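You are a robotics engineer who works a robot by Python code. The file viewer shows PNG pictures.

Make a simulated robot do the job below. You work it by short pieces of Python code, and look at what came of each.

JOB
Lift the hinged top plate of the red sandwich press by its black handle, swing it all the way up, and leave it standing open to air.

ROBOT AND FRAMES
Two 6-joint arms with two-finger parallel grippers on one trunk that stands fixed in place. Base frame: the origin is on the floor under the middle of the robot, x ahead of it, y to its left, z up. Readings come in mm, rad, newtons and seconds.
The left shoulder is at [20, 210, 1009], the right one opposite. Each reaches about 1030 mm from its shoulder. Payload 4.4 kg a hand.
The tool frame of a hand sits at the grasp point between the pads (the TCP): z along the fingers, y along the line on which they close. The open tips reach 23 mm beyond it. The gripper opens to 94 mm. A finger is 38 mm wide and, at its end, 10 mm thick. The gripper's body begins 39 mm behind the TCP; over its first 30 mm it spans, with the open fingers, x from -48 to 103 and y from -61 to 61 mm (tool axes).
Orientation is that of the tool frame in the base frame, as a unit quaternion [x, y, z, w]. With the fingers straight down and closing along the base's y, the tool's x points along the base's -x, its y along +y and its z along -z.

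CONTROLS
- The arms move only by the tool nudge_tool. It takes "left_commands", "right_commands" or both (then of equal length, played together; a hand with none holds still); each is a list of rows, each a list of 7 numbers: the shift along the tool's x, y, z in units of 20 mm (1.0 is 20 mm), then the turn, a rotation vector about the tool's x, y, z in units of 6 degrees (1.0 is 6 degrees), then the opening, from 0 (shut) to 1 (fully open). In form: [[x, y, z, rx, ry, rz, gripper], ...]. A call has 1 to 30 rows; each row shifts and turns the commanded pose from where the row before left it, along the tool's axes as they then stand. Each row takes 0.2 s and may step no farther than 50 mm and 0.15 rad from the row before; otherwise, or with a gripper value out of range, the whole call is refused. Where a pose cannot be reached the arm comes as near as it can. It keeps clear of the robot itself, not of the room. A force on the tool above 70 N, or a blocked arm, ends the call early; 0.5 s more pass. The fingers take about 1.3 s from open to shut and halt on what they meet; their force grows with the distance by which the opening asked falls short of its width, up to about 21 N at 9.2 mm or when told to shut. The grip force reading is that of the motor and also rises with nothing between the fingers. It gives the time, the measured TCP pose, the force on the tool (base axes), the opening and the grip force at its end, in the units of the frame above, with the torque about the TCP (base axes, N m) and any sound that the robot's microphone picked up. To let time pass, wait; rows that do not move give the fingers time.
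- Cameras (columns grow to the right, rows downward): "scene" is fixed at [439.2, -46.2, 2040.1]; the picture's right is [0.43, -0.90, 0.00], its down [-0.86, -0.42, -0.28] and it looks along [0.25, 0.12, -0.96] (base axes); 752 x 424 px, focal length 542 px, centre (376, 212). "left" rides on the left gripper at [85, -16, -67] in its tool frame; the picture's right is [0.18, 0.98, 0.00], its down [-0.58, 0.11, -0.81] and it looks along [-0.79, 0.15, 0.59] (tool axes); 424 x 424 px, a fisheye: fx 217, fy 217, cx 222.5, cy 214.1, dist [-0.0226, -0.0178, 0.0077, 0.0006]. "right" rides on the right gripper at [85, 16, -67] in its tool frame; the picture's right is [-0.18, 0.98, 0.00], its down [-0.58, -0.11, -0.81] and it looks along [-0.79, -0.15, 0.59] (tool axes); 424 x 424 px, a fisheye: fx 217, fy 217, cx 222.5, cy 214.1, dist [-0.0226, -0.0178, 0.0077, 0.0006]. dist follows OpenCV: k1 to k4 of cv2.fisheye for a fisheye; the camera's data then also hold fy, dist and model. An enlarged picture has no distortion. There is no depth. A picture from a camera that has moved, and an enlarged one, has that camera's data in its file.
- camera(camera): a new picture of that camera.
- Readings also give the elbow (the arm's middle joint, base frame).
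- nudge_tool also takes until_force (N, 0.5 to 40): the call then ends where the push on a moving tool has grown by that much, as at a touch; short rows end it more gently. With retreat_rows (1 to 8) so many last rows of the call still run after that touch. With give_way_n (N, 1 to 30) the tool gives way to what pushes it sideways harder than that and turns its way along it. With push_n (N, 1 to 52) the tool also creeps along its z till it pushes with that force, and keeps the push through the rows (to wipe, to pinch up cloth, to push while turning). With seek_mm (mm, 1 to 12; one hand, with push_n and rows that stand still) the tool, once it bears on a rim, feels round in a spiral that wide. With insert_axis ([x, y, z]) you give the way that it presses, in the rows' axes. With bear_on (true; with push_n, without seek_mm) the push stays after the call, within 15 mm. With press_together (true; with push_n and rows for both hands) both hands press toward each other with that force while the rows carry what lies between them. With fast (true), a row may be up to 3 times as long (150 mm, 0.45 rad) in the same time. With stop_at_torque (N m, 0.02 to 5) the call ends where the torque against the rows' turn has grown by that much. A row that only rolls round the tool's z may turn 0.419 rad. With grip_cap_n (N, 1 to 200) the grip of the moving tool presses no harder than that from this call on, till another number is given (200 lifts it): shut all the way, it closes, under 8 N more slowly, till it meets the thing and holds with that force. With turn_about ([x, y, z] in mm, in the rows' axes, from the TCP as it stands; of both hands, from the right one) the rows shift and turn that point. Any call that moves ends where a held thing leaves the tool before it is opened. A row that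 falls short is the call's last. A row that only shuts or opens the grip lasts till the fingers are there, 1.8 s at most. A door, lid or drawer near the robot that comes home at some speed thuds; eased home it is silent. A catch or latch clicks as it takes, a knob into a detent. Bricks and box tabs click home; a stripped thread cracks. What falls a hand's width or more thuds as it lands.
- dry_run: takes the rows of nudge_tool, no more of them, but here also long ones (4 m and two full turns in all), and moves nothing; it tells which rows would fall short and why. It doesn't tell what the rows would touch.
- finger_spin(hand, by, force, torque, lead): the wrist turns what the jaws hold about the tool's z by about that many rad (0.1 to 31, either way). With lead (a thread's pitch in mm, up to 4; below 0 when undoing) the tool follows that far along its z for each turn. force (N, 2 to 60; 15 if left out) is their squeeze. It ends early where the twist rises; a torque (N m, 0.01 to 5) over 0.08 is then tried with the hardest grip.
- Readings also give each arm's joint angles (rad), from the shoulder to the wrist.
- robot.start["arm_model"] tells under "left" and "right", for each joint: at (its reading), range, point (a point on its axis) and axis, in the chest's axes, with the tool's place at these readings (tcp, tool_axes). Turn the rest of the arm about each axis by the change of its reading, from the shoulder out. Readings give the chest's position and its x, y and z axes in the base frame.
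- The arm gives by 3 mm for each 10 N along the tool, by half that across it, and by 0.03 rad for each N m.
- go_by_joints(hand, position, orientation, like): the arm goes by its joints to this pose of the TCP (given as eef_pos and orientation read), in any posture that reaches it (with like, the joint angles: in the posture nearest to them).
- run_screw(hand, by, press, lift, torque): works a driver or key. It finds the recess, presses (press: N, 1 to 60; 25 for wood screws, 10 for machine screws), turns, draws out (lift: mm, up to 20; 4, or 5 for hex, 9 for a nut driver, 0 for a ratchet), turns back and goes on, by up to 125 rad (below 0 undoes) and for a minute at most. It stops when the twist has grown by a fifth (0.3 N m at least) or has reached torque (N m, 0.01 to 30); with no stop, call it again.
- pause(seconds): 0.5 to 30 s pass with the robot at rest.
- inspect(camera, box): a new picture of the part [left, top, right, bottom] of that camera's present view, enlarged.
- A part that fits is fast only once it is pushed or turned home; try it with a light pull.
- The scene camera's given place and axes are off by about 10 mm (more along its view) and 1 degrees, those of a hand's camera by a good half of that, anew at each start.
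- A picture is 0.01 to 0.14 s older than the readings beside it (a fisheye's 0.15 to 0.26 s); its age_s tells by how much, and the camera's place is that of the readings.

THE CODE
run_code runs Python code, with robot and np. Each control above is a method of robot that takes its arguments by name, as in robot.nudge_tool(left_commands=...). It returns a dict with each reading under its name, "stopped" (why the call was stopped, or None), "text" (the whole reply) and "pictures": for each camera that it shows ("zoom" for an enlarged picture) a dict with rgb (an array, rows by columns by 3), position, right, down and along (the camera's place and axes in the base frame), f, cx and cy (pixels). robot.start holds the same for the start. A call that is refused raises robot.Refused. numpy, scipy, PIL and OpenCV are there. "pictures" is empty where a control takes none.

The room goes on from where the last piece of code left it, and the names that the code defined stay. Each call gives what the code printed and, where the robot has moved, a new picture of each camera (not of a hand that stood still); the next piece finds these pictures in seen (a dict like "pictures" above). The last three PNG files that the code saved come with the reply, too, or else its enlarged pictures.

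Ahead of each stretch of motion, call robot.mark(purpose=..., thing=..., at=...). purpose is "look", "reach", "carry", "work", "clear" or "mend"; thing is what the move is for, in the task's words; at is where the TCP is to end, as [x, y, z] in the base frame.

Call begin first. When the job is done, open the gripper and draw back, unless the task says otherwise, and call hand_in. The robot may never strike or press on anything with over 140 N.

Request:
begin()

```text
The code runs in /workdir/runs/start0.
time_s: 0.0
left_eef_pos: [471.1, 244.0, 1406.4]
left_orientation: [-0.042, 0.999, 0.0, 0.0]
left_wrist_force: [0.5, 0.0, -0.1]
left_moment: [-0.01, 0.0, 0.01]
left_width: 93.8
left_grasp_force: 0.1
left_joint angles: [-0.492, 0.155, 0.0, 1.328, -0.318, 1.817, 0.52]
left_elbow: [117.1, 315.1, 1455.9]
right_eef_pos: [430.9, -122.7, 1442.9]
right_orientation: [-0.042, 0.999, 0.0, 0.0]
right_wrist_force: [-0.3, 0.6, 0.6]
right_moment: [0.0, 0.01, 0.03]
right_width: 94.0
right_grasp_force: 0.1
right_joint angles: [-0.749, 0.204, 0.0, 1.271, -0.269, 1.899, 0.609]
right_elbow: [120.0, -275.7, 1464.8]
chest position: [0.5, 0.8, 1008.6]
chest axes: [[1.0, 0.0, 0.0], [0.0, 1.0, 0.0], [0.0, 0.0, 1.0]]
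at 0 s; pictures: scene, right, left
```

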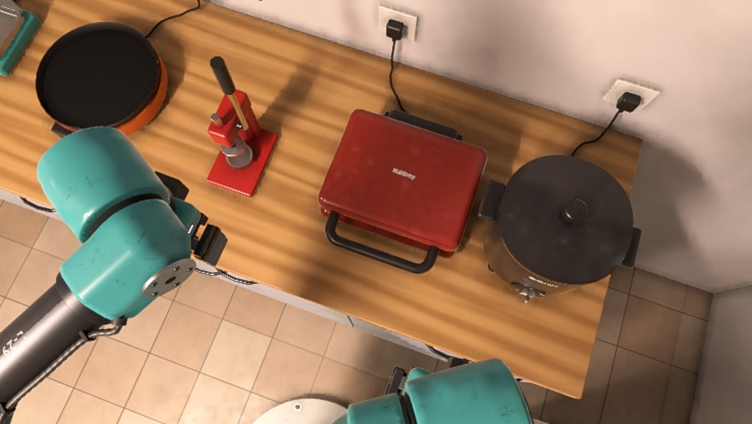

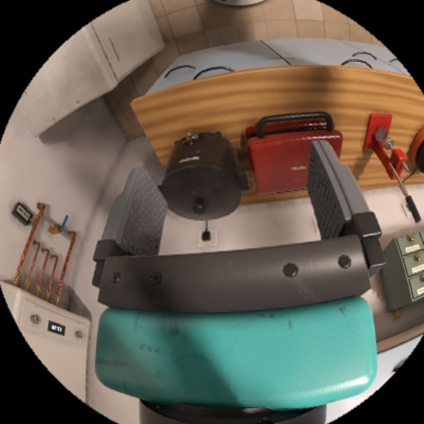

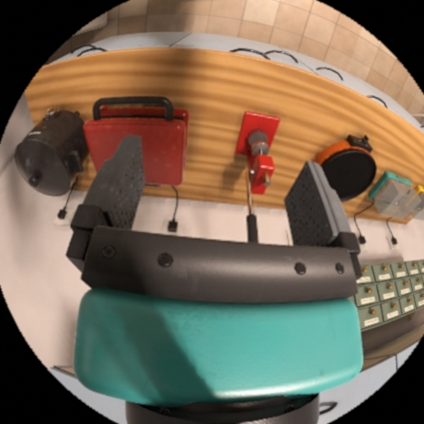

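```python
import json
from PIL import Image
print(robot.start.keys())
print(json.dumps(robot.start['arm_model'],default=str))
for k,p in robot.start['pictures'].items():
    print(k,{a:b for a,b in p.items() if a!='rgb'})
zs=robot.inspect(camera='scene',box=[300,90,510,290])['pictures']['zoom']
zr=robot.inspect(camera='right',box=[230,95,360,225])['pictures']['zoom']
zl=robot.inspect(camera='left',box=[70,80,200,210])['pictures']['zoom']
for z in (zs,zr,zl): print(z['rgb'].shape,{a:b for a,b in z.items() if a!='rgb'})
```

```text
dict_keys(['stopped', 'text', 'time_s', 'left_eef_pos', 'left_orientation', 'left_wrist_force', 'left_moment', 'left_width', 'left_grasp_force', 'left_joint angles', 'left_elbow', 'right_eef_pos', 'right_orientation', 'right_wrist_force', 'right_moment', 'right_width', 'right_grasp_force', 'right_joint angles', 'right_elbow', 'chest position', 'chest axes', 'pictures', 'arm_model'])
{"left": {"at": [-0.49148, 0.15464, 0.0, 1.3275, -0.31695, 1.81741, 0.52098], "range": [[-2.25147, 2.25147], [-1.46608, 2.05949], [0.0, 0.0], [0.03491, 2.56563], [-2.86234, 2.86234], [-2.00713, 2.00713], [-3.00197, 3.00197]], "point": [[20.0, 148.4, -167.7], [20.0, 209.6, 0.0], [39.0, 247.6, 133.7], [119.2, 316.0, 446.3], [220.1, 282.9, 513.0], [471.2, 243.3, 574.6], [471.3, 243.3, 504.6]], "axis": [[0.0, 0.3429, 0.9394], [0.4719, 0.8282, -0.3023], [0.0, 0.0, 0.0], [0.4719, 0.8282, -0.3023], [-0.8782, 0.4112, -0.2444], [0.4241, 0.9056, -0.0002], [-0.0001, 0.0003, 1.0]], "slides": [false, false, false, false, false, false, false], "tcp": [471.3, 243.2, 397.6], "tool_axes": [[-0.9966, -0.0829, -0.0001], [-0.0829, 0.9966, -0.0003], [0.0001, -0.0003, -1.0]]}, "right": {"at": [-0.74962, 0.20455, 0.0, 1.27077, -0.26808, 1.89874, 0.60929], "range": [[-2.25147, 2.25147], [-1.46608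, 2.05949], [0.0, 0.0], [0.03491, 2.56563], [-2.86234, 2.86234], [-2.00713, 2.00713], [-3.00197, 3.00197]], "point": [[20.0, -148.4, -167.7], [20.0, -209.6, 0.0], [40.9, -238.5, 135.7], [118.9, -277.3, 453.8], [202.4, -222.1, 529.5], [431.1, -124.2, 610.5], [431.0, -124.2, 540.5]], "axis": [[0.0, 0.3429, -0.9394], [-0.6813, 0.6876, 0.251], [0.0, 0.0, 0.0], [-0.6813, 0.6876, 0.251], [0.7287, 0.6044, 0.322], [-0.6385, 0.7696, 0.0003], [-0.0002, 0.0002, -1.0]], "slides": [false, false, false, false, false, false, false], "tcp": [431.0, -124.2, 433.5], "tool_axes": [[-0.9966, -0.0832, 0.0002], [-0.0832, 0.9965, 0.0002], [-0.0002, 0.0002, -1.0]]}}
scene {'position': array([ 439.2,  -46.2, 2040.1]), 'right': array([ 0.4343, -0.9008,  0.    ]), 'down': array([-0.8645, -0.4167, -0.2811]), 'along': array([ 0.2532,  0.1221, -0.9597]), 'f': 541.9, 'cx': 376.0, 'cy': 212.0, 'age_s': 0.086}
right {'position': array([ 345. , -116.3, 1509.6]), 'right': array([0.1024, 0.9947, 0.0011]), 'down': array([ 0.5888, -0.0615,  0.8059]), 'along': array([ 0.8017, -0.082 , -0.5921]), 'f': 217.0, 'cx': 222.5, 'cy': 214.1, 'fy': 217.0, 'dist': array([-0.0226, -0.0178,  0.0077,  0.0006]), 'model': 'fisheye', 'age_s': 0.182}
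left {'position': array([ 388.6,  219.9, 1473.4]), 'right': array([-0.2664,  0.9639,  0.0016]), 'down': array([0.5709, 0.1564, 0.8059]), 'along': array([ 0.7766,  0.2157, -0.592 ]), 'f': 217.0, 'cx': 222.5, 'cy': 214.1, 'fy': 217.0, 'dist': array([-0.0226, -0.0178,  0.0077,  0.0006]), 'model': 'fisheye', 'age_s': 0.246}
(424, 752, 3) {'position': array([ 439.2,  -46.2, 2040.1]), 'right': array([ 0.4343, -0.9008,  0.    ]), 'down': array([-0.8645, -0.4167, -0.2811]), 'along': array([ 0.2532,  0.1221, -0.9597]), 'f': 1148.8, 'cx': 314.5, 'cy': 258.6, 'age_s': 0.086}
(424, 424, 3) {'position': array([ 345. , -116.3, 1509.6]), 'right': array([0.1024, 0.9947, 0.0011]), 'down': array([ 0.5888, -0.0615,  0.8059]), 'along': array([ 0.8017, -0.082 , -0.5921]), 'f': 504.8, 'cx': -17.6, 'cy': 388.0, 'age_s': 0.182}
(424, 424, 3) {'position': array([ 388.6,  219.9, 1473.4]), 'right': array([-0.2664,  0.9639,  0.0016]), 'down': array([0.5709, 0.1564, 0.8059]), 'along': array([ 0.7766,  0.2157, -0.592 ]), 'f': 433.0, 'cx': 468.9, 'cy': 422.2, 'age_s': 0.246}
at 0 s; pictures: 002_zoom.png, 003_zoom.png, 004_zoom.png
```

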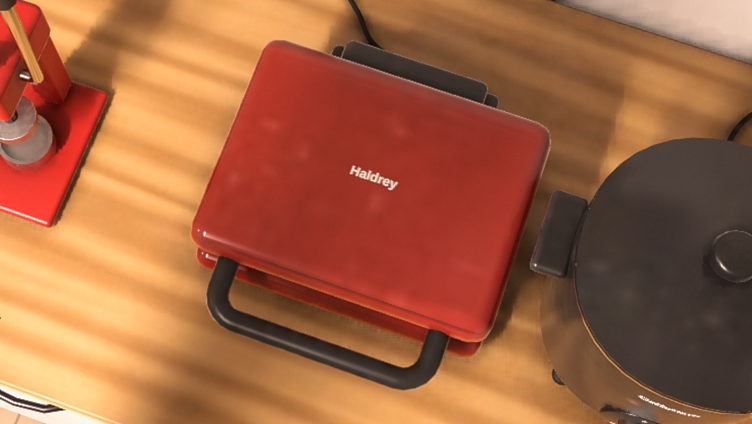

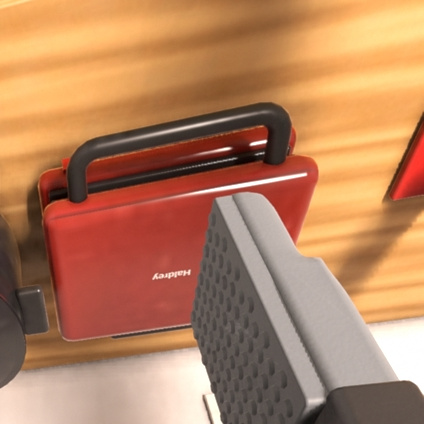

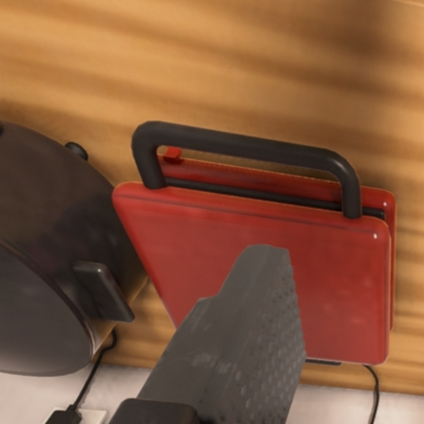

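```python
zs2=robot.inspect(camera='scene',box=[310,195,470,285])['pictures']['zoom']
zr2=robot.inspect(camera='right',box=[240,105,290,155])['pictures']['zoom']
zl2=robot.inspect(camera='left',box=[80,88,130,138])['pictures']['zoom']
for z in (zs2,zr2,zl2): print(z['rgb'].shape,{a:b for a,b in z.items() if a!='rgb'})
```

```text
(424, 752, 3) {'position': array([ 439.2,  -46.2, 2040.1]), 'right': array([ 0.4343, -0.9008,  0.    ]), 'down': array([-0.8645, -0.4167, -0.2811]), 'along': array([ 0.2532,  0.1221, -0.9597]), 'f': 2547.0, 'cx': 310.2, 'cy': 80.4, 'age_s': 0.086}
(424, 424, 3) {'position': array([ 345. , -116.3, 1509.6]), 'right': array([0.1024, 0.9947, 0.0011]), 'down': array([ 0.5888, -0.0615,  0.8059]), 'along': array([ 0.8017, -0.082 , -0.5921]), 'f': 1421.6, 'cx': -101.8, 'cy': 822.4, 'age_s': 0.182}
(424, 424, 3) {'position': array([ 388.6,  219.9, 1473.4]), 'right': array([-0.2664,  0.9639,  0.0016]), 'down': array([0.5709, 0.1564, 0.8059]), 'along': array([ 0.7766,  0.2157, -0.592 ]), 'f': 916.2, 'cx': 864.2, 'cy': 775.6, 'age_s': 0.246}
at 0 s; pictures: 005_zoom.png, 006_zoom.png, 007_zoom.png
```

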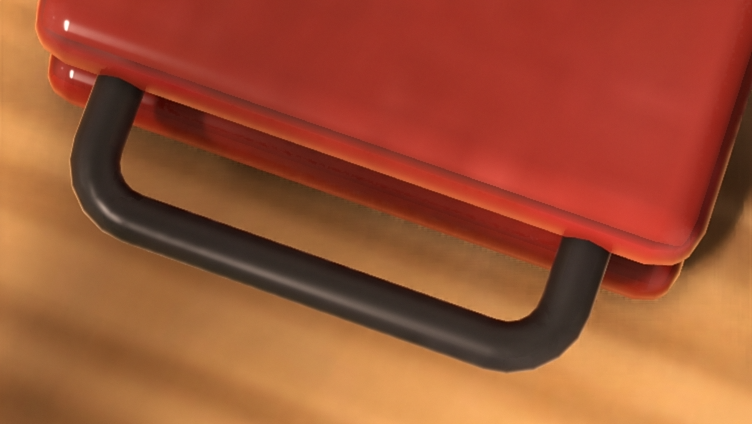

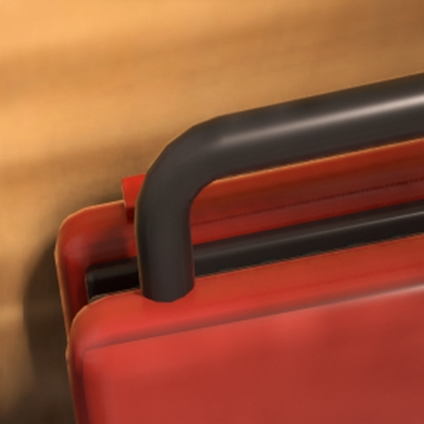

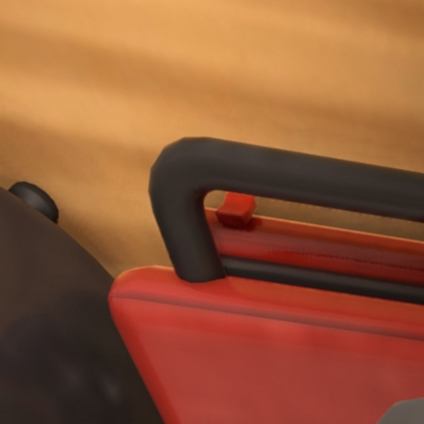

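```python
import cv2
from scipy.spatial.transform import Rotation as R
def ray(p,u,v):
    if p.get('model')=='fisheye':
        K=np.array([[p['f'],0,p['cx']],[0,p['fy'],p['cy']],[0,0,1]])
        x,y=cv2.fisheye.undistortPoints(np.array([[[u,v]]],float),K,np.array(p['dist']))[0,0]
    else:
        x,y=(u-p['cx'])/p['f'],(v-p['cy'])/p['f']
    d=x*np.array(p['right'])+y*np.array(p['down'])+np.array(p['along'])
    return np.array(p['position'],float),d/np.linalg.norm(d)
def proj(p,X):
    d=np.array(X,float)-p['position']
    c=np.array([d@p['right'],d@p['down'],d@p['along']])
    if p.get('model')=='fisheye':
        r=np.hypot(c[0],c[1]);th=np.arctan2(r,c[2]);k=p['dist']
        td=th*(1+k[0]*th**2+k[1]*th**4+k[2]*th**6+k[3]*th**8)
        return np.array([p['cx']+p['f']*td*c[0]/r,p['cy']+p['fy']*td*c[1]/r])
    return np.array([p['cx']+p['f']*c[0]/c[2],p['cy']+p['f']*c[1]/c[2]])
def tri(obs):
    A=np.zeros((3,3));b=np.zeros(3);rs=[]
    for p,u,v in obs:
        o,d=ray(p,u,v);M=np.eye(3)-np.outer(d,d);A+=M;b+=M@o;rs.append((o,M))
    X=np.linalg.solve(A,b)
    return X.round(1),[round(float(np.linalg.norm(M@(X-o))),1) for o,M in rs]
def onz(p,u,v,z):
    o,d=ray(p,u,v);return (o+d*(z-o[2])/d[2]).round(1)
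print('attach R',tri([(zs2,586,247),(zr2,167,290),(zl2,200,268)]))
print('attach L',tri([(zs2,120,85),(zr,275,157),(zl,352,211)]))
print('bend R',tri([(zs2,533,342),(zr2,180,164),(zl2,181,172)]))
print('bend L',tri([(zs2,105,198),(zr,276,115),(zl,341,166)]))
print('logo',tri([(zs,374,178),(zr,171,275)]))
print('lid FR corner',tri([(zs2,688,250),(zr2,80,345),(zl2,115,293)]))
print('lid FL corner',tri([(zs,197,236),(zr,314,175),(zl,386,236)]))
print('lid BR',tri([(zs,547,128),(zr,63,339)]))
print('lid BL',tri([(zs,270,43),(zl,386,362)]))
zs3=robot.inspect(camera='scene',box=[345,85,505,175])['pictures']['zoom']
zr3=robot.inspect(camera='right',box=[245,165,315,235])['pictures']['zoom']
zl3=robot.inspect(camera='left',box=[135,165,205,235])['pictures']['zoom']
```

```text
attach R (array([697.5, -45.7, 987. ]), [5.2, 5.0, 3.1])
attach L (array([672.2, 162.9, 987.3]), [7.6, 7.4, 3.4])
bend R (array([650.6, -42.6, 982.2]), [6.0, 6.9, 2.2])
bend L (array([625.6, 147.6, 987.6]), [7.6, 7.1, 2.1])
logo (array([ 804. ,   73.7, 1012.6]), [6.2, 6.2])
lid FR corner (array([ 712.1,  -83.2, 1000.5]), [5.8, 6.3, 1.6])
lid FL corner (array([ 680.3,  200.5, 1007.1]), [6.8, 5.0, 2.6])
lid BR (array([934.7, -56.5, 991.4]), [4.4, 4.4])
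lid BL (array([900.2, 226. , 991.5]), [0.3, 0.3])
at 0 s; pictures: 008_zoom.png, 009_zoom.png, 010_zoom.png
```

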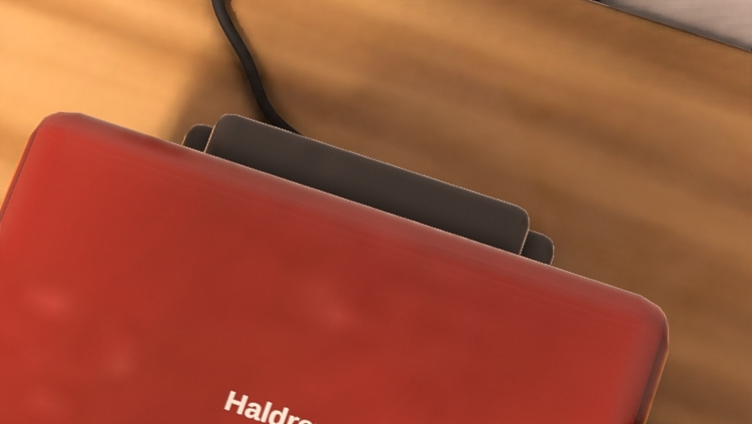

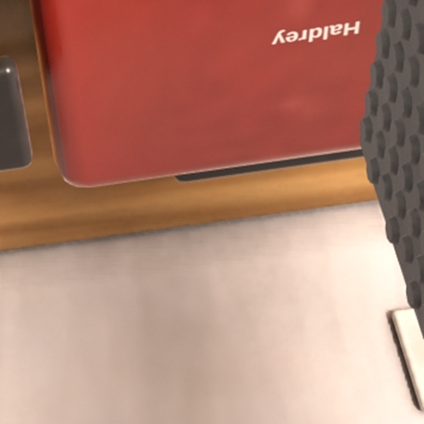

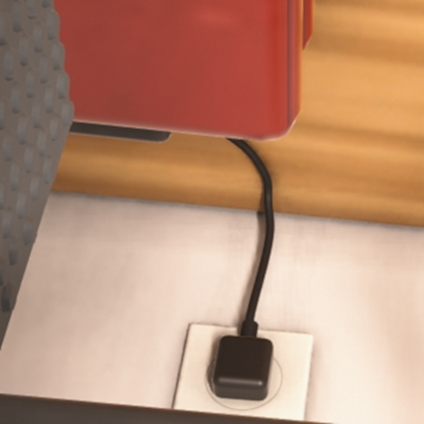

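```python
S=robot.start['pictures']
print('counter corner front right',tri([(S['scene'],581,398),(S['right'],131,99)]))
print('red base corner FR',tri([(zs,51,226),(zr,391,199)]))
print('socket',tri([(S['scene'],395,28),(zl3,241,372)]))
print('hinge blk R',tri([(zs3,528,208),(zr3,178,181)]))
print('hinge blk L',tri([(zs3,222,115),(zl3,168,142)]))
for z in (960,975,990):
    print(z,onz(zs3,528,208,z),onz(zs3,222,115,z),onz(zs3,553,237,z),onz(zs3,190,125,z))
for z in (985,):
    print('bar edges',onz(zs2,325,257,z),onz(zs2,310,303,z))
AM=robot.start['arm_model'];CH=np.array(robot.start['chest position'])
def fk(h,q,full=False):
    m=AM[h];Rm=np.eye(3);t=np.zeros(3);pts=[]
    for i in range(7):
        a=np.array(m['axis'][i]);p=np.array(m['point'][i]);pts.append(Rm@p+t+CH)
        if np.linalg.norm(a)<.5: continue
        Ri=R.from_rotvec(a/np.linalg.norm(a)*(q[i]-m['at'][i])).as_matrix()
        t=t+Rm@(p-Ri@p);Rm=Rm@Ri
    P=Rm@np.array(m['tcp'])+t+CH;O=Rm@np.array(m['tool_axes']).T
    return (P,O,pts) if full else (P,O)
from scipy.optimize import least_squares
def ik(h,P,O,q0):
    idx=[0,1,3,4,5,6];rg=np.array(AM[h]['range'])[idx]
    def f(x):
        q=np.zeros(7);q[idx]=x;p,o=fk(h,q)
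        return np.r_[p-P,300*R.from_matrix(o@O.T).as_rotvec()]
    s=least_squares(f,np.clip(np.array(q0)[idx],rg[:,0]+1e-4,rg[:,1]-1e-4),bounds=(rg[:,0],rg[:,1]))
    q=np.zeros(7);q[idx]=s.x
    return q,np.linalg.norm(s.fun)
yaw=np.radians(7);U=np.array([np.cos(yaw),np.sin(yaw),0]);V=np.array([-np.sin(yaw),np.cos(yaw),0]);Z=np.array([0,0,1.])
def ori(phi,s=1):
    ph=np.radians(phi);z=U*np.cos(ph)-Z*np.sin(ph);x=s*V
    return np.c_[x,np.cross(z,x),z]
H0=np.array([637,53,985.]);HG=H0+U*295-Z*20
def arc(th,H0=H0,HG=HG): return HG+R.from_rotvec(V*np.radians(th)).apply(H0-HG)
np.set_printoptions(suppress=True,precision=2,linewidth=160)
for s in (1,-1):
    q=robot.start['left_joint angles']
    for th in range(0,116,10):
        phi=np.interp(th,[0,50,110],[45,45,0])
        q,e=ik('left',arc(th),ori(phi,s),q)
        print(s,th,round(phi),arc(th),q,round(e,1))
```

```text
counter corner front right (array([ 581.9, -469.9,  799. ]), [1.5, 1.5])
red base corner FR (array([ 638.9,  265.8, 1089.2]), [35.2, 35.2])
socket (array([1087.6,  220.6, 1042. ]), [1.2, 1.2])
hinge blk R (array([959.3,  19.3, 976.8]), [7.2, 7.2])
hinge blk L (array([941.5, 156.7, 980.5]), [0.6, 0.6])
960 [970.1  13.4 960. ] [951.5 161.2 960. ] [961.7  -2.7 960. ] [940.3 172.4 960. ]
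975 [962.7  12.6 975. ] [944.4 158.3 975. ] [954.4  -3.3 975. ] [933.4 169.4 975. ]
990 [955.3  11.8 990. ] [937.3 155.4 990. ] [947.1  -3.9 990. ] [926.4 166.4 990. ]
bar edges [650.2  48.6 985. ] [629.6  45.7 985. ]
1 0 45 [637.  53. 985.] [-0.31  0.64  0.    2.17 -2.13  0.66  0.74] 0.0
1 10 45 [ 644.9    53.97 1035.92] [-0.36  0.57  0.    2.12 -1.95  0.63  0.57] 0.0
1 20 45 [ 661.45   56.   1084.69] [-0.39  0.53  0.    2.04 -1.74  0.61  0.35] 0.0
1 30 45 [ 686.15   59.04 1129.82] [-0.42  0.52  0.    1.92 -1.53  0.62  0.13] 0.0
1 40 45 [ 718.26   62.98 1169.94] [-0.44  0.54  0.    1.76 -1.34  0.65 -0.1 ] 0.0
1 50 45 [ 756.8    67.71 1203.84] [-0.44  0.6   0.    1.56 -1.17  0.7  -0.32] 0.0
1 60 38 [ 800.59   73.09 1230.48] [-0.41  0.65  0.    1.45 -1.3   0.66 -0.27] 0.0
1 70 30 [ 848.31   78.95 1249.05] [-0.37  0.72  0.    1.31 -1.44  0.61 -0.21] 0.0
1 80 22 [ 898.51   85.11 1258.99] [-0.33  0.83  0.    1.13 -1.58  0.55 -0.15] 0.0
1 90 15 [ 949.65   91.39 1260.  ] [-0.29  0.97  0.    0.9  -1.69  0.48 -0.11] 0.0
1 100 8 [1000.19   97.59 1252.05] [-0.27  1.24  0.    0.39 -1.5   0.43 -0.39] 2.7
1 110 0 [1048.6   103.54 1235.37] [-0.19  1.31  0.    0.33 -1.94  0.31  0.03] 35.6
-1 0 45 [637.  53. 985.] [-0.39  0.62  0.    1.96 -1.28  0.54  3.  ] 98.2
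-1 10 45 [ 644.9    53.97 1035.92] [-0.41  0.57  0.    1.94 -1.27  0.58  3.  ] 77.0
-1 20 45 [ 661.45   56.   1084.69] [-0.43  0.54  0.    1.9  -1.28  0.61  3.  ] 53.7
-1 30 45 [ 686.15   59.04 1129.82] [-0.44  0.53  0.    1.83 -1.29  0.64  3.  ] 29.3
-1 40 45 [ 718.26   62.98 1169.94] [-0.44  0.55  0.    1.74 -1.3   0.66  3.  ] 4.5
-1 50 45 [ 756.8    67.71 1203.84] [-0.44  0.6   0.    1.56 -1.17  0.7   2.82] 0.0
-1 60 38 [ 800.59   73.09 1230.48] [-0.41  0.65  0.    1.45 -1.3   0.66  2.87] 0.0
-1 70 30 [ 848.31   78.95 1249.05] [-0.37  0.72  0.    1.31 -1.44  0.61  2.93] 0.0
-1 80 22 [ 898.51   85.11 1258.99] [-0.33  0.83  0.    1.14 -1.58  0.55  2.99] 0.0
-1 90 15 [ 949.65   91.39 1260.  ] [-0.29  0.97  0.    0.89 -1.66  0.49  3.  ] 2.0
-1 100 8 [1000.19   97.59 1252.05] [-0.27  1.24  0.    0.39 -1.5   0.43  2.75] 2.6
-1 110 0 [1048.6   103.54 1235.37] [-0.21  1.34  0.    0.27 -1.78  0.31  3.  ] 36.5
at 0 s; pictures: none, as the robot has not moved
```

```python
zs4=robot.inspect(camera='scene',box=[180,115,340,205])['pictures']['zoom']
zl4=robot.inspect(camera='left',box=[228,100,293,165])['pictures']['zoom']
zl5=robot.inspect(camera='left',box=[150,90,200,140])['pictures']['zoom']
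m=AM['left'];p=np.array(m['point']);print(np.linalg.norm(p[3]-p[1]),np.linalg.norm(p[5]-p[3]),np.linalg.norm(np.array(m['tcp'])-p[5]))
for e in np.arange(0.03,0.7,0.05):
    q=np.array(m['at']);q[3]=e;P,O,pts=fk('left',q,True);print(round(e,2),round(np.linalg.norm(pts[5]-pts[1]),1),end='; ')
```

```text
469.4095120467842 381.6414285687548 177.00005649716613
0.03 842.5; 0.08 844.5; 0.13 846.1; 0.18 847.2; 0.23 847.7; 0.28 847.7; 0.33 847.2; 0.38 846.2; 0.43 844.6; 0.48 842.6; 0.53 840.0; 0.58 836.9; 0.63 833.3; 0.68 829.1;
at 0 s; pictures: 011_zoom.png, 012_zoom.png, 013_zoom.png
```

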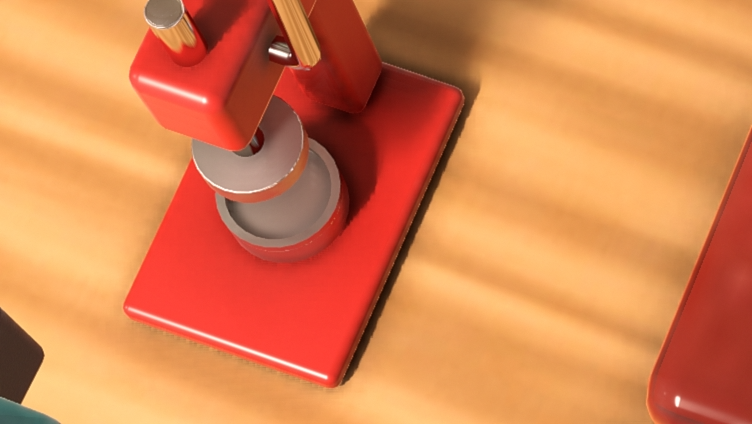

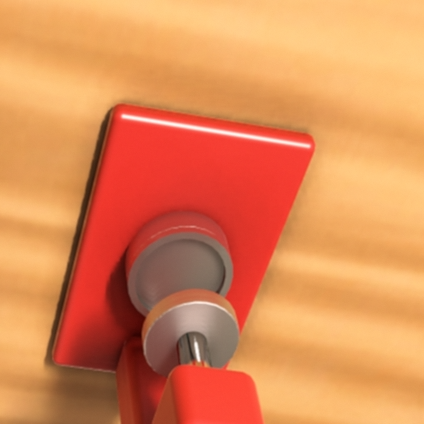

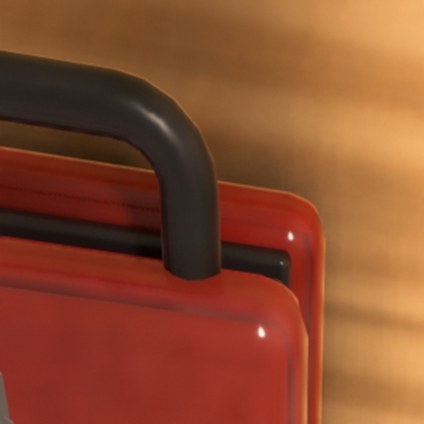

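```python
print(tri([(zs4,334,379),(zl4,118,114)]),tri([(zs4,128,309),(zl4,312,145)]),tri([(zs4,461,93),(zl4,56,362)]))
cur=robot.start
def pose(r,h='left'): return np.array(r[h+'_eef_pos'],float),R.from_quat(r[h+'_orientation']).as_matrix()
def mkrows(P,O,way):
    rows=[]
    for p,o,g in way:
        d=O.T@(p-P)/20;w=np.degrees(R.from_matrix(O.T@o).as_rotvec())/6
        rows.append([*map(float,d),*map(float,w),float(g)]);P,O=p,o
    return rows
def line(P,O,P1,O1,g0,g1,n):
    w=R.from_matrix(O1@O.T).as_rotvec();out=[]
    for i in range(1,n+1):
        t=i/n;s=t*t*(3-2*t)
        out.append((P+(P1-P)*s,R.from_rotvec(w*s).as_matrix()@O,g0+(g1-g0)*s))
    return out
P,O=pose(cur);O1=ori(28);G=H0+45*V;P1=G-75*O1[:,2]
way=line(P,O,P1,O1,1,0.62,22)
q=cur['left_joint angles']
for p,o,g in way[1::2]:
    q,e=ik('left',p,o,q);print(p,q,round(e,1),fk('left',q,True)[2][3])
rows=mkrows(P,O,way)
print(np.linalg.norm(np.array(rows)[:,:3],axis=1).max()*20,np.radians(np.linalg.norm(np.array(rows)[:,3:6],axis=1).max()*6))
print(robot.dry_run(left_commands=rows)['text'])
```

```text
(array([656.5, 368.5, 883.1]), [1.9, 1.9]) (array([646. , 478.3, 877.5]), [1.3, 1.3]) (array([811.7, 383.8, 890.3]), [0.5, 0.5])
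[ 473.31  240.4  1397.41] [-0.5   0.15  0.    1.37 -0.34  1.78  0.5 ] 0.0 [ 116.46  317.8  1455.37]
[ 479.35  230.54 1372.74] [-0.52  0.13  0.    1.48 -0.41  1.67  0.46] 0.0 [ 110.44  319.44 1456.22]
[ 488.39  215.81 1335.89] [-0.54  0.12  0.    1.64 -0.51  1.51  0.41] 0.0 [ 104.76  320.58 1457.05]
[ 499.56  197.6  1290.34] [-0.56  0.12  0.    1.82 -0.65  1.32  0.38] 0.0 [ 103.18  319.66 1457.57]
[ 512.01  177.3  1239.56] [-0.56  0.14  0.    2.01 -0.86  1.12  0.41] 0.0 [ 109.17  315.38 1457.44]
[ 524.88  156.3  1187.05] [-0.53  0.18  0.    2.19 -1.17  0.93  0.52] 0.0 [ 125.98  307.76 1455.52]
[ 537.33  136.   1136.27] [-0.46  0.24  0.    2.32 -1.58  0.83  0.71] 0.0 [ 155.95  299.11 1449.2 ]
[ 548.5   117.78 1090.72] [-0.38  0.33  0.    2.4  -1.99  0.83  0.91] 0.0 [ 196.26  291.44 1436.25]
[ 557.54  103.05 1053.87] [-0.32  0.42  0.    2.42 -2.3   0.89  1.02] 0.0 [ 236.48  284.99 1418.64]
[ 563.58   93.19 1029.21] [-0.27  0.49  0.    2.43 -2.47  0.96  1.06] 0.0 [ 265.63  280.7  1402.7 ]
[ 565.79   89.59 1020.21] [-0.26  0.51  0.    2.43 -2.53  0.99  1.06] 0.0 [ 276.47  279.2  1396.02]
29.00319951857702 0.12309153703922569
every row is in reach
at 0 s; pictures: scene
```

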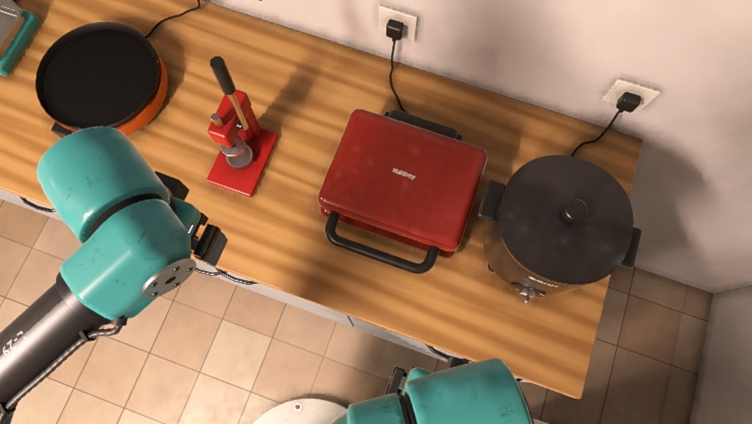

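```python
robot.mark(purpose='reach',thing='black handle of the red sandwich press',at=[float(v) for v in G])
cur=robot.nudge_tool(left_commands=rows)
print(cur['text']);CP,CO=way[-1][0],way[-1][1]
print(CP,R.from_matrix(CO).as_quat())
```

```text
time_s: 4.8
left_eef_pos: [566.3, 89.6, 1020.6]
left_orientation: [0.568, 0.643, 0.385, 0.341]
left_wrist_force: [0.1, -0.7, -0.3]
left_moment: [0.0, -0.02, -0.01]
left_width: 59.8
left_grasp_force: 0.0
left_joint angles: [-0.26, 0.513, 0.0, 2.426, -2.527, 0.983, 1.063]
left_elbow: [276.9, 278.3, 1396.9]
right_eef_pos: [430.9, -122.7, 1442.9]
right_orientation: [-0.042, 0.999, 0.0, 0.0]
right_wrist_force: [-0.1, -0.2, 0.4]
right_moment: [-0.02, 0.02, -0.03]
right_width: 94.0
right_grasp_force: 0.1
right_joint angles: [-0.749, 0.204, 0.0, 1.271, -0.269, 1.899, 0.609]
right_elbow: [120.0, -275.7, 1464.8]
left joints allow a turn about the tool's z of: [4.014, -1.92]
chest position: [0.5, 0.8, 1008.6]
chest axes: [[1.0, 0.0, 0.0], [0.0, 1.0, 0.0], [0.0, 0.0, 1.0]]
[ 565.79   89.59 1020.21] [0.57 0.64 0.39 0.34]
at 5 s; pictures: scene, left
```

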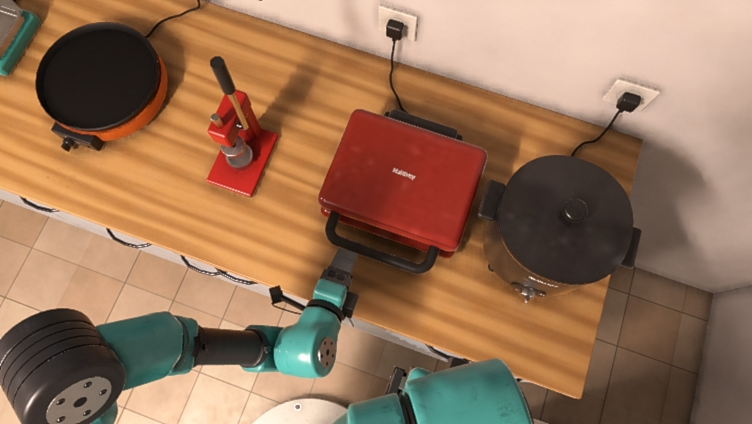

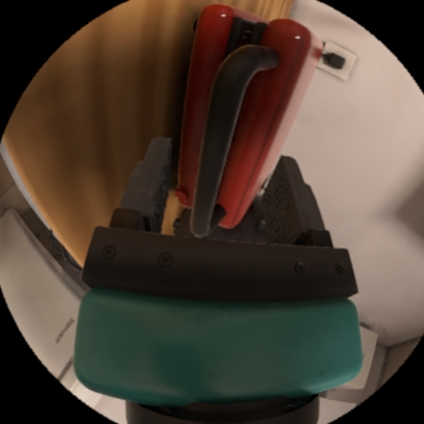

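```python
L1=seen['left'];print({a:b for a,b in L1.items() if a!='rgb'})
def show(p,name,pts=(),sc=2,gam=0.55):
    im=(255*(p['rgb']/255.)**gam).astype(np.uint8)
    im=cv2.resize(im,None,fx=sc,fy=sc,interpolation=cv2.INTER_CUBIC)
    for X in pts:
        u,v=proj(p,X)*sc;cv2.circle(im,(int(round(u)),int(round(v))),3,(0,255,255),-1)
    Image.fromarray(im).save(name)
P,O=pose(cur)
tips=[P+O@np.array([x,y,23]) for x in(-10,10) for y in (-30,30)]
bar=[H0+V*s for s in range(-90,91,30)]
show(L1,'a.png',bar+tips)
za=robot.inspect(camera='left',box=[180,0,330,150])['pictures']['zoom'];show(za,'b.png',bar)
zs5=robot.inspect(camera='scene',box=[270,195,470,308])['pictures']['zoom'];show(zs5,'c.png',bar+tips,sc=1.5,gam=.7)
```

```text
{'position': array([ 489. ,  163.9, 1037.8]), 'right': array([0.44, 0.24, 0.87]), 'down': array([-0.58, -0.66,  0.48]), 'along': array([ 0.68, -0.71, -0.15]), 'f': 217.0, 'cx': 222.5, 'cy': 214.1, 'fy': 217.0, 'dist': array([-0.02, -0.02,  0.01,  0.  ]), 'model': 'fisheye', 'age_s': 0.214}
at 5 s; pictures: a.png, b.png, c.png
```

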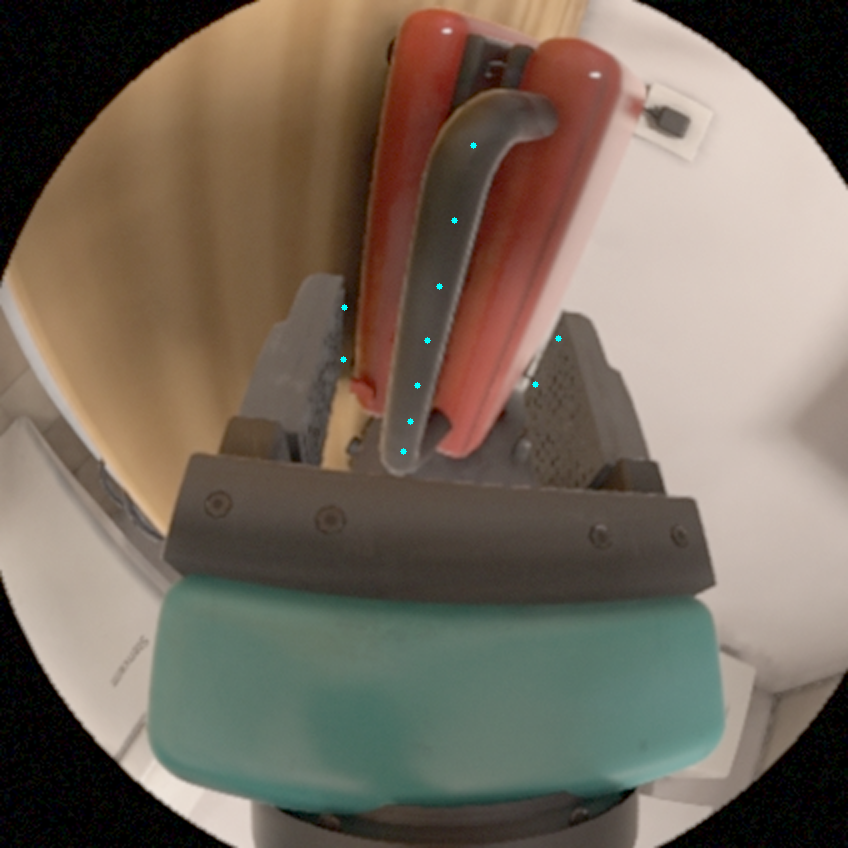

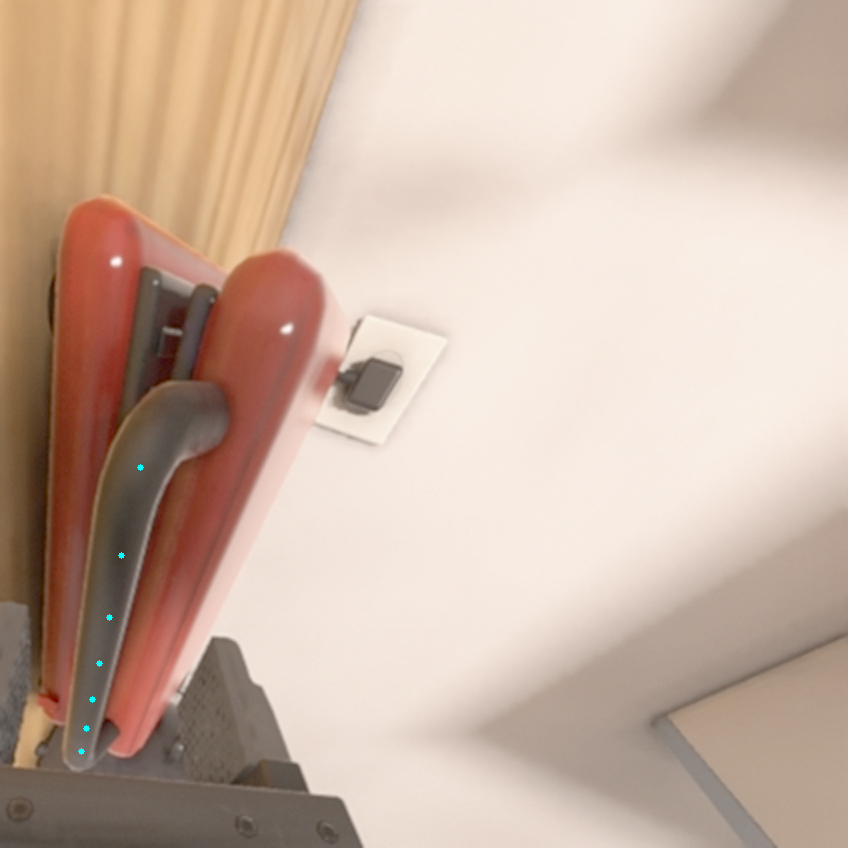

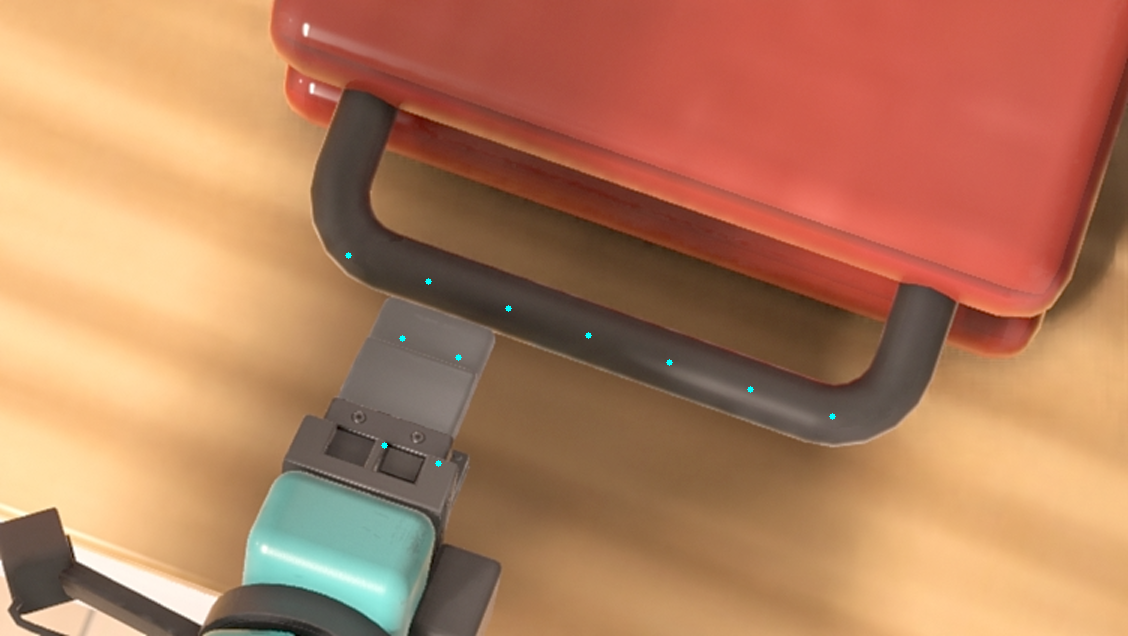

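```python
P0,O0=pose(robot.start);Pr,Or=pose(robot.start,'right');P1m,O1m=pose(cur)
def adj(p,e,O=np.eye(3)):
    Q=R.from_rotvec(O@np.radians(e[3:])).as_matrix();d=dict(p)
    d['position']=p['position']+O@e[:3]
    for k in('right','down','along'): d[k]=Q@p[k]
    return d
cams={'s':(0,np.eye(3)),'r':(1,Or),'l0':(2,O0),'l1':(2,O1m)}
pts={'aR':[('s',zs2,586,243),('r',zr2,167,290),('l0',zl2,200,268)],
 'aL':[('s',zs2,120,83),('r',zr,275,157),('l0',zl5,191,260),('l1',za,103,207)],
 'bR':[('s',zs2,533,342),('r',zr2,180,164),('l0',zl2,181,172)],
 'bL':[('s',zs2,105,198),('r',zr,276,115),('l0',zl5,160,125)],
 'logo':[('s',zs,374,178),('r',zr3,316,35)],
 'jFR':[('s',zs4,334,379),('l0',zl4,118,114)],'jFL':[('s',zs4,128,309),('l0',zl4,312,145)],
 'jBR':[('s',zs4,461,93),('l0',zl4,56,362),('r',zr,391,197)],
 'hR':[('s',zs3,528,208),('r',zr3,178,181)],'hL':[('s',zs3,222,115),('l0',zl3,168,142)],
 'plug':[('s',S['scene'],395,28),('l0',zl3,241,368),('l1',za,188,192)]}
names=list(pts)
edges=[('s',zs2,200,214),('s',zs2,440,298),('s',zs2,180,259),('s',zs2,430,346),('l0',zl5,40,56),('l0',zl5,40,121),('l0',zl2,350,158),('l0',zl2,350,210),
('r',zr2,350,88),('r',zr2,350,151),('l1',L1,208,120),('l1',L1,237.5,120),('l1',L1,197.5,180),('l1',L1,220,180)]
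def res(x):
    E=x[:18].reshape(3,6);r=list((E/np.array([[6,6,9,.6,.6,.6],[3.5]*3+[.35]*3,[3.5]*3+[.35]*3])).ravel())
    X=x[22:].reshape(-1,3)
    def pr(c,p,u,v,Xp,s):
        o,d=ray(adj(p,E[cams[c][0]],cams[c][1]),u,v);w=Xp-o;r.extend((w-d*(w@d))/s)
    for i,n in enumerate(names):
        for c,p,u,v in pts[n]: pr(c,p,u,v,X[i],4 if n=='plug' else 1.5)
    bx,bz,by,br=x[18:22];B=np.array([bx,53,bz]);D=np.array([-np.sin(by),np.cos(by),0])
    for c,p,u,v in edges:
        o,d=ray(adj(p,E[cams[c][0]],cams[c][1]),u,v);n=np.cross(d,D);r.append((abs((B-o)@n)/np.linalg.norm(n)-br)/.7)
    pr('s',zs5,442/1.5,314/1.5,P1m+O1m@np.array([0,38,23]),1.5)
    pr('l1',L1,172,138,P1m+O1m@np.array([17,-30,22]),1.5);pr('l1',L1,282,156,P1m+O1m@np.array([17,30,22]),1.5)
    return np.array(r)
x0=np.r_[np.zeros(18),637,985,yaw,10,np.concatenate([tri([o[1:] for o in pts[n]])[0] for n in names])]
s=least_squares(res,x0);E=s.x[:18].reshape(3,6);print(E,s.x[18:22],np.degrees(s.x[20]),np.sqrt(np.mean(s.fun**2)))
XP=dict(zip(names,s.x[22:].reshape(-1,3)))
for n in names: print(n,XP[n])
zaa=adj(za,E[2],O1m)
for nm,(u,v) in dict(up_top=(218,292),up_bot=(195,290),lo_top=(163,275),lo_bot=(141,268),lidtop=(322,290)).items():
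    o,d=ray(zaa,u/2,v/2);X=o+d*((H0+U*56-o)@U)/(d@U);print(nm,X)
```

```text
[[-2.12  1.13 -1.65 -0.1   0.22  0.32]
 [-0.61 -3.53  0.69  0.11 -0.16  0.43]
 [-0.72  0.63 -3.91  0.22  0.24 -0.13]] [631.41 985.87   0.12  10.3 ] 6.600233391954663 0.39794717952107206
aR [695.47 -47.98 990.41]
aL [670.54 159.58 990.29]
bR [648.01 -45.13 986.2 ]
bL [624.42 144.87 988.76]
logo [ 795.09   67.8  1023.8 ]
jFR [642.87 359.75 909.62]
jFL [630.26 462.86 910.68]
jBR [796.49 377.5  908.  ]
hR [947.79  14.01 988.14]
hL [927.   156.87 993.43]
plug [1072.59  219.53 1049.01]
up_top [676.73 188.93 978.85]
up_bot [676.87 187.82 970.23]
lo_top [676.75 188.81 956.81]
lo_bot [676.75 188.8  947.64]
lidtop [ 675.93  195.47 1012.97]
at 5 s; pictures: none, as the robot has not moved
```

```python
yaw=np.radians(6.8);U=np.array([np.cos(yaw),np.sin(yaw),0]);V=np.array([-np.sin(yaw),np.cos(yaw),0])
G=np.array([632,53,986.])+42*V
O2=ori(28);P2=G-3*O2[:,2]
way=line(CP,CO,P2,O2,0.62,0.5,8)
cur=robot.nudge_tool(left_commands=mkrows(CP,CO,way));CP,CO=P2,O2
def rep(r): print(r['stopped'],r['time_s'],r['left_eef_pos'],r['left_orientation'],'F',r['left_wrist_force'],'M',r['left_moment'],'w',r['left_width'],r['left_grasp_force'],'cmd',CP,[l for l in r['text'].split('\n') if not l.startswith(('left','right','chest','time'))])
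rep(cur)
if cur['stopped'] is None and np.linalg.norm(cur['left_wrist_force'])<3:
    cur=robot.nudge_tool(left_commands=[[0,0,0,0,0,0,0]],grip_cap_n=13);rep(cur)
```

```text
None 6.9 [624.3, 92.7, 986.9] [0.57, 0.641, 0.384, 0.342] F [-0.1, 0.4, -1.0] M [0.02, -0.02, 0.01] w 45.8 0.0 cmd [624.4   94.39 987.41] []
None 9.0 [623.8, 92.6, 987.2] [0.571, 0.64, 0.384, 0.342] F [-1.3, 0.0, -0.8] M [-0.1, 0.05, -0.1] w 21.8 11.6 cmd [624.4   94.39 987.41] []
at 9 s; pictures: scene, left
```

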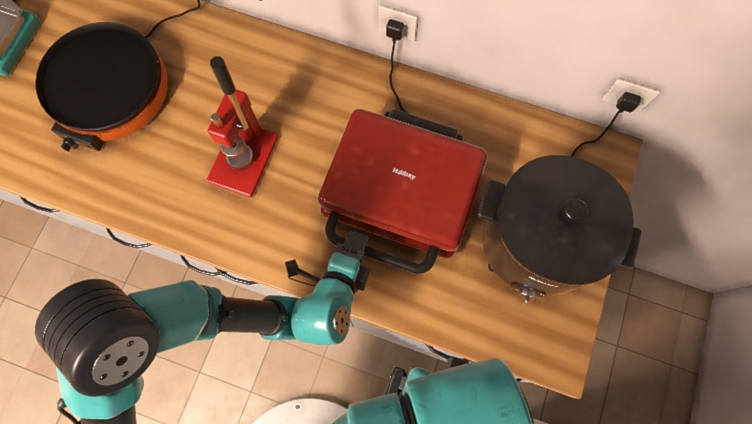

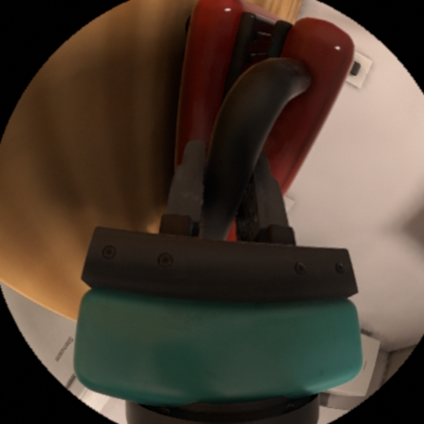

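```python
L2=seen['left'];g0=cur
zg0=robot.inspect(camera='left',box=[150,90,310,250])['pictures']['zoom']
HG=G+U*288-Z*23
def tp(th,phi,dz):
    o=ori(phi);return arc(th,G,HG)-dz*o[:,2],o
def swing(a,b,n):
    out=[]
    for i in range(1,n+1):
        t=i/n;s=0.5*t+0.5*t*t*(3-2*t);v=np.array(a)+(np.array(b)-np.array(a))*s
        out.append((*tp(*v),0))
    return out
robot.mark(purpose='work',thing='top plate of the red sandwich press, by its black handle',at=[float(v) for v in tp(100,3,8)[0]])
way=swing((0,28,3),(35,28,3),16)
cur=robot.nudge_tool(left_commands=mkrows(CP,CO,way));CP,CO=way[-1][:2];rep(cur)
zg1=robot.inspect(camera='left',box=[150,90,310,250])['pictures']['zoom']
Image.fromarray((255*(np.hstack([zg0['rgb'],zg1['rgb']])/255.)**.5).astype(np.uint8)).save('a.png')
zs_1=robot.inspect(camera='scene',box=[300,90,510,290])['pictures']['zoom'];show(zs_1,'b.png',sc=1,gam=1)
zr_1=robot.inspect(camera='right',box=[230,95,360,225])['pictures']['zoom'];show(zr_1,'c.png',sc=1,gam=.8)
```

```text
None 12.6 [686.8, 100.6, 1150.3] [0.572, 0.639, 0.384, 0.342] F [-5.6, -1.7, -0.3] M [0.05, 0.12, -0.03] w 21.8 11.3 cmd [ 689.21  102.12 1148.44] []
at 13 s; pictures: scene, left, a.png, b.png, c.png
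```

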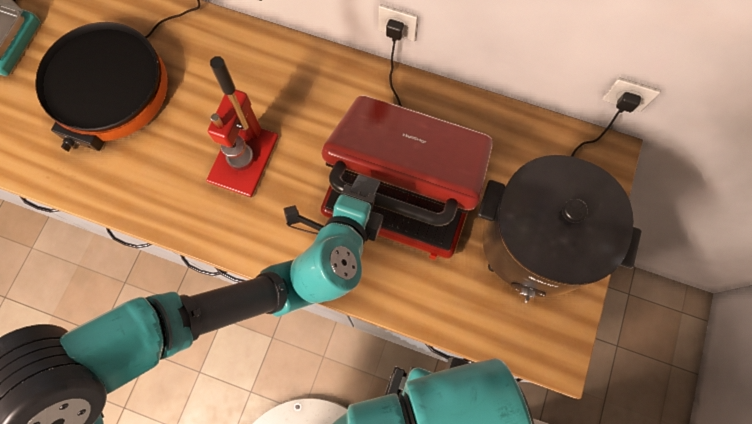

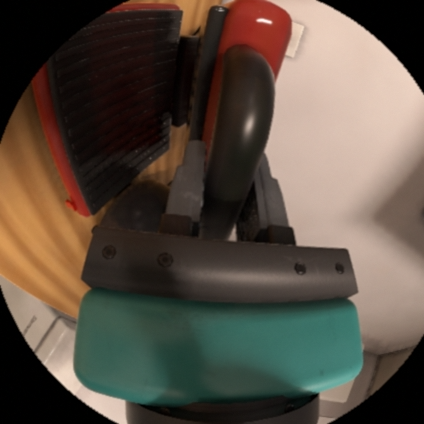

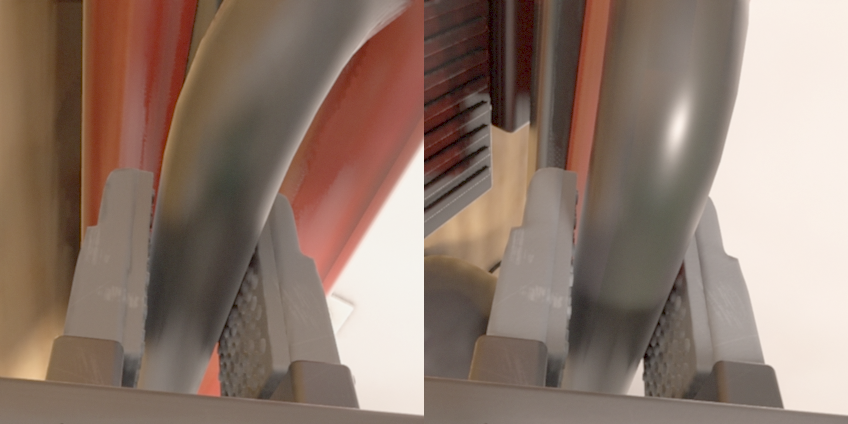

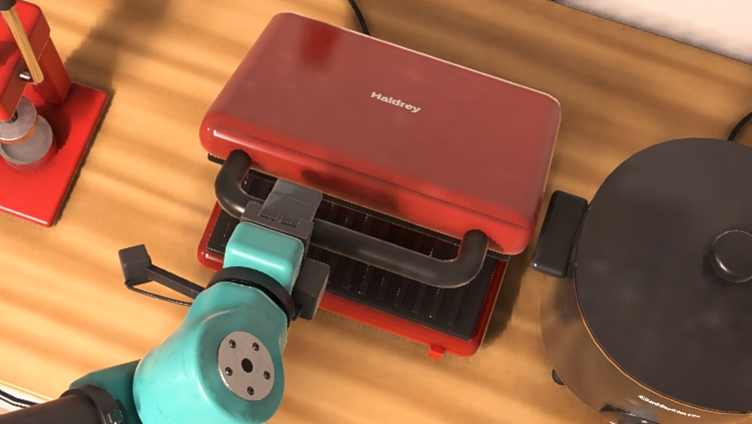

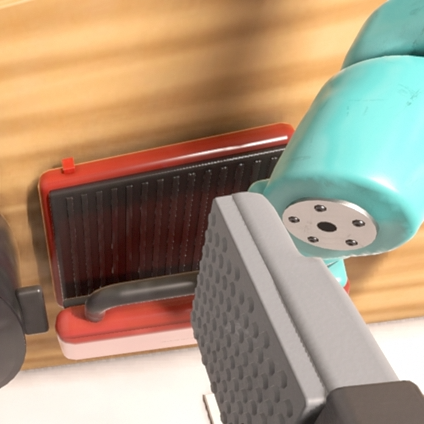

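```python
g1=cur;L3=seen['left']
def barin(r,p,eds,rad=None):
    P,O=pose(r);pa=adj(p,E[2],O)
    def f(x):
        out=[]
        for u,v in eds:
            o,d=ray(pa,u,v);o=O.T@(o-P);d=O.T@d;n=np.cross(d,O.T@V);n/=np.linalg.norm(n)
            out.append(abs((np.array([0,x[0],x[1]])-o)@n)-rad)
        return out
    s=least_squares(f,[0,3]);return s.x,P+O@np.r_[0,s.x]
for rad in (10.5,11):
    print(barin(g0,zg0,[(147,330),(226,330),(160,230),(268,230)],rad),barin(g1,zg1,[(571-424,330),(656-424,330),(578-424,260),(685-424,260)],rad))
zs_1b=robot.inspect(camera='scene',box=[345,85,505,175])['pictures']['zoom'];show(zs_1b,'a.png',sc=1,gam=1)
zs_1c=robot.inspect(camera='scene',box=[320,150,480,240])['pictures']['zoom'];show(zs_1c,'b.png',sc=1,gam=.7)
zl_1=robot.inspect(camera='left',box=[100,0,260,160])['pictures']['zoom'];show(zl_1,'c.png',sc=2,gam=.5)
```

```text
(array([3.08, 7.16]), array([631.51,  93.49, 986.54])) (array([1.87, 1.99]), array([ 689.42,  100.89, 1151.01]))
(array([ 3.9 , 10.84]), array([635.13,  93.9 , 985.53])) (array([2.65, 5.43]), array([ 692.8 ,  101.27, 1150.08]))
at 13 s; pictures: a.png, b.png, c.png
```

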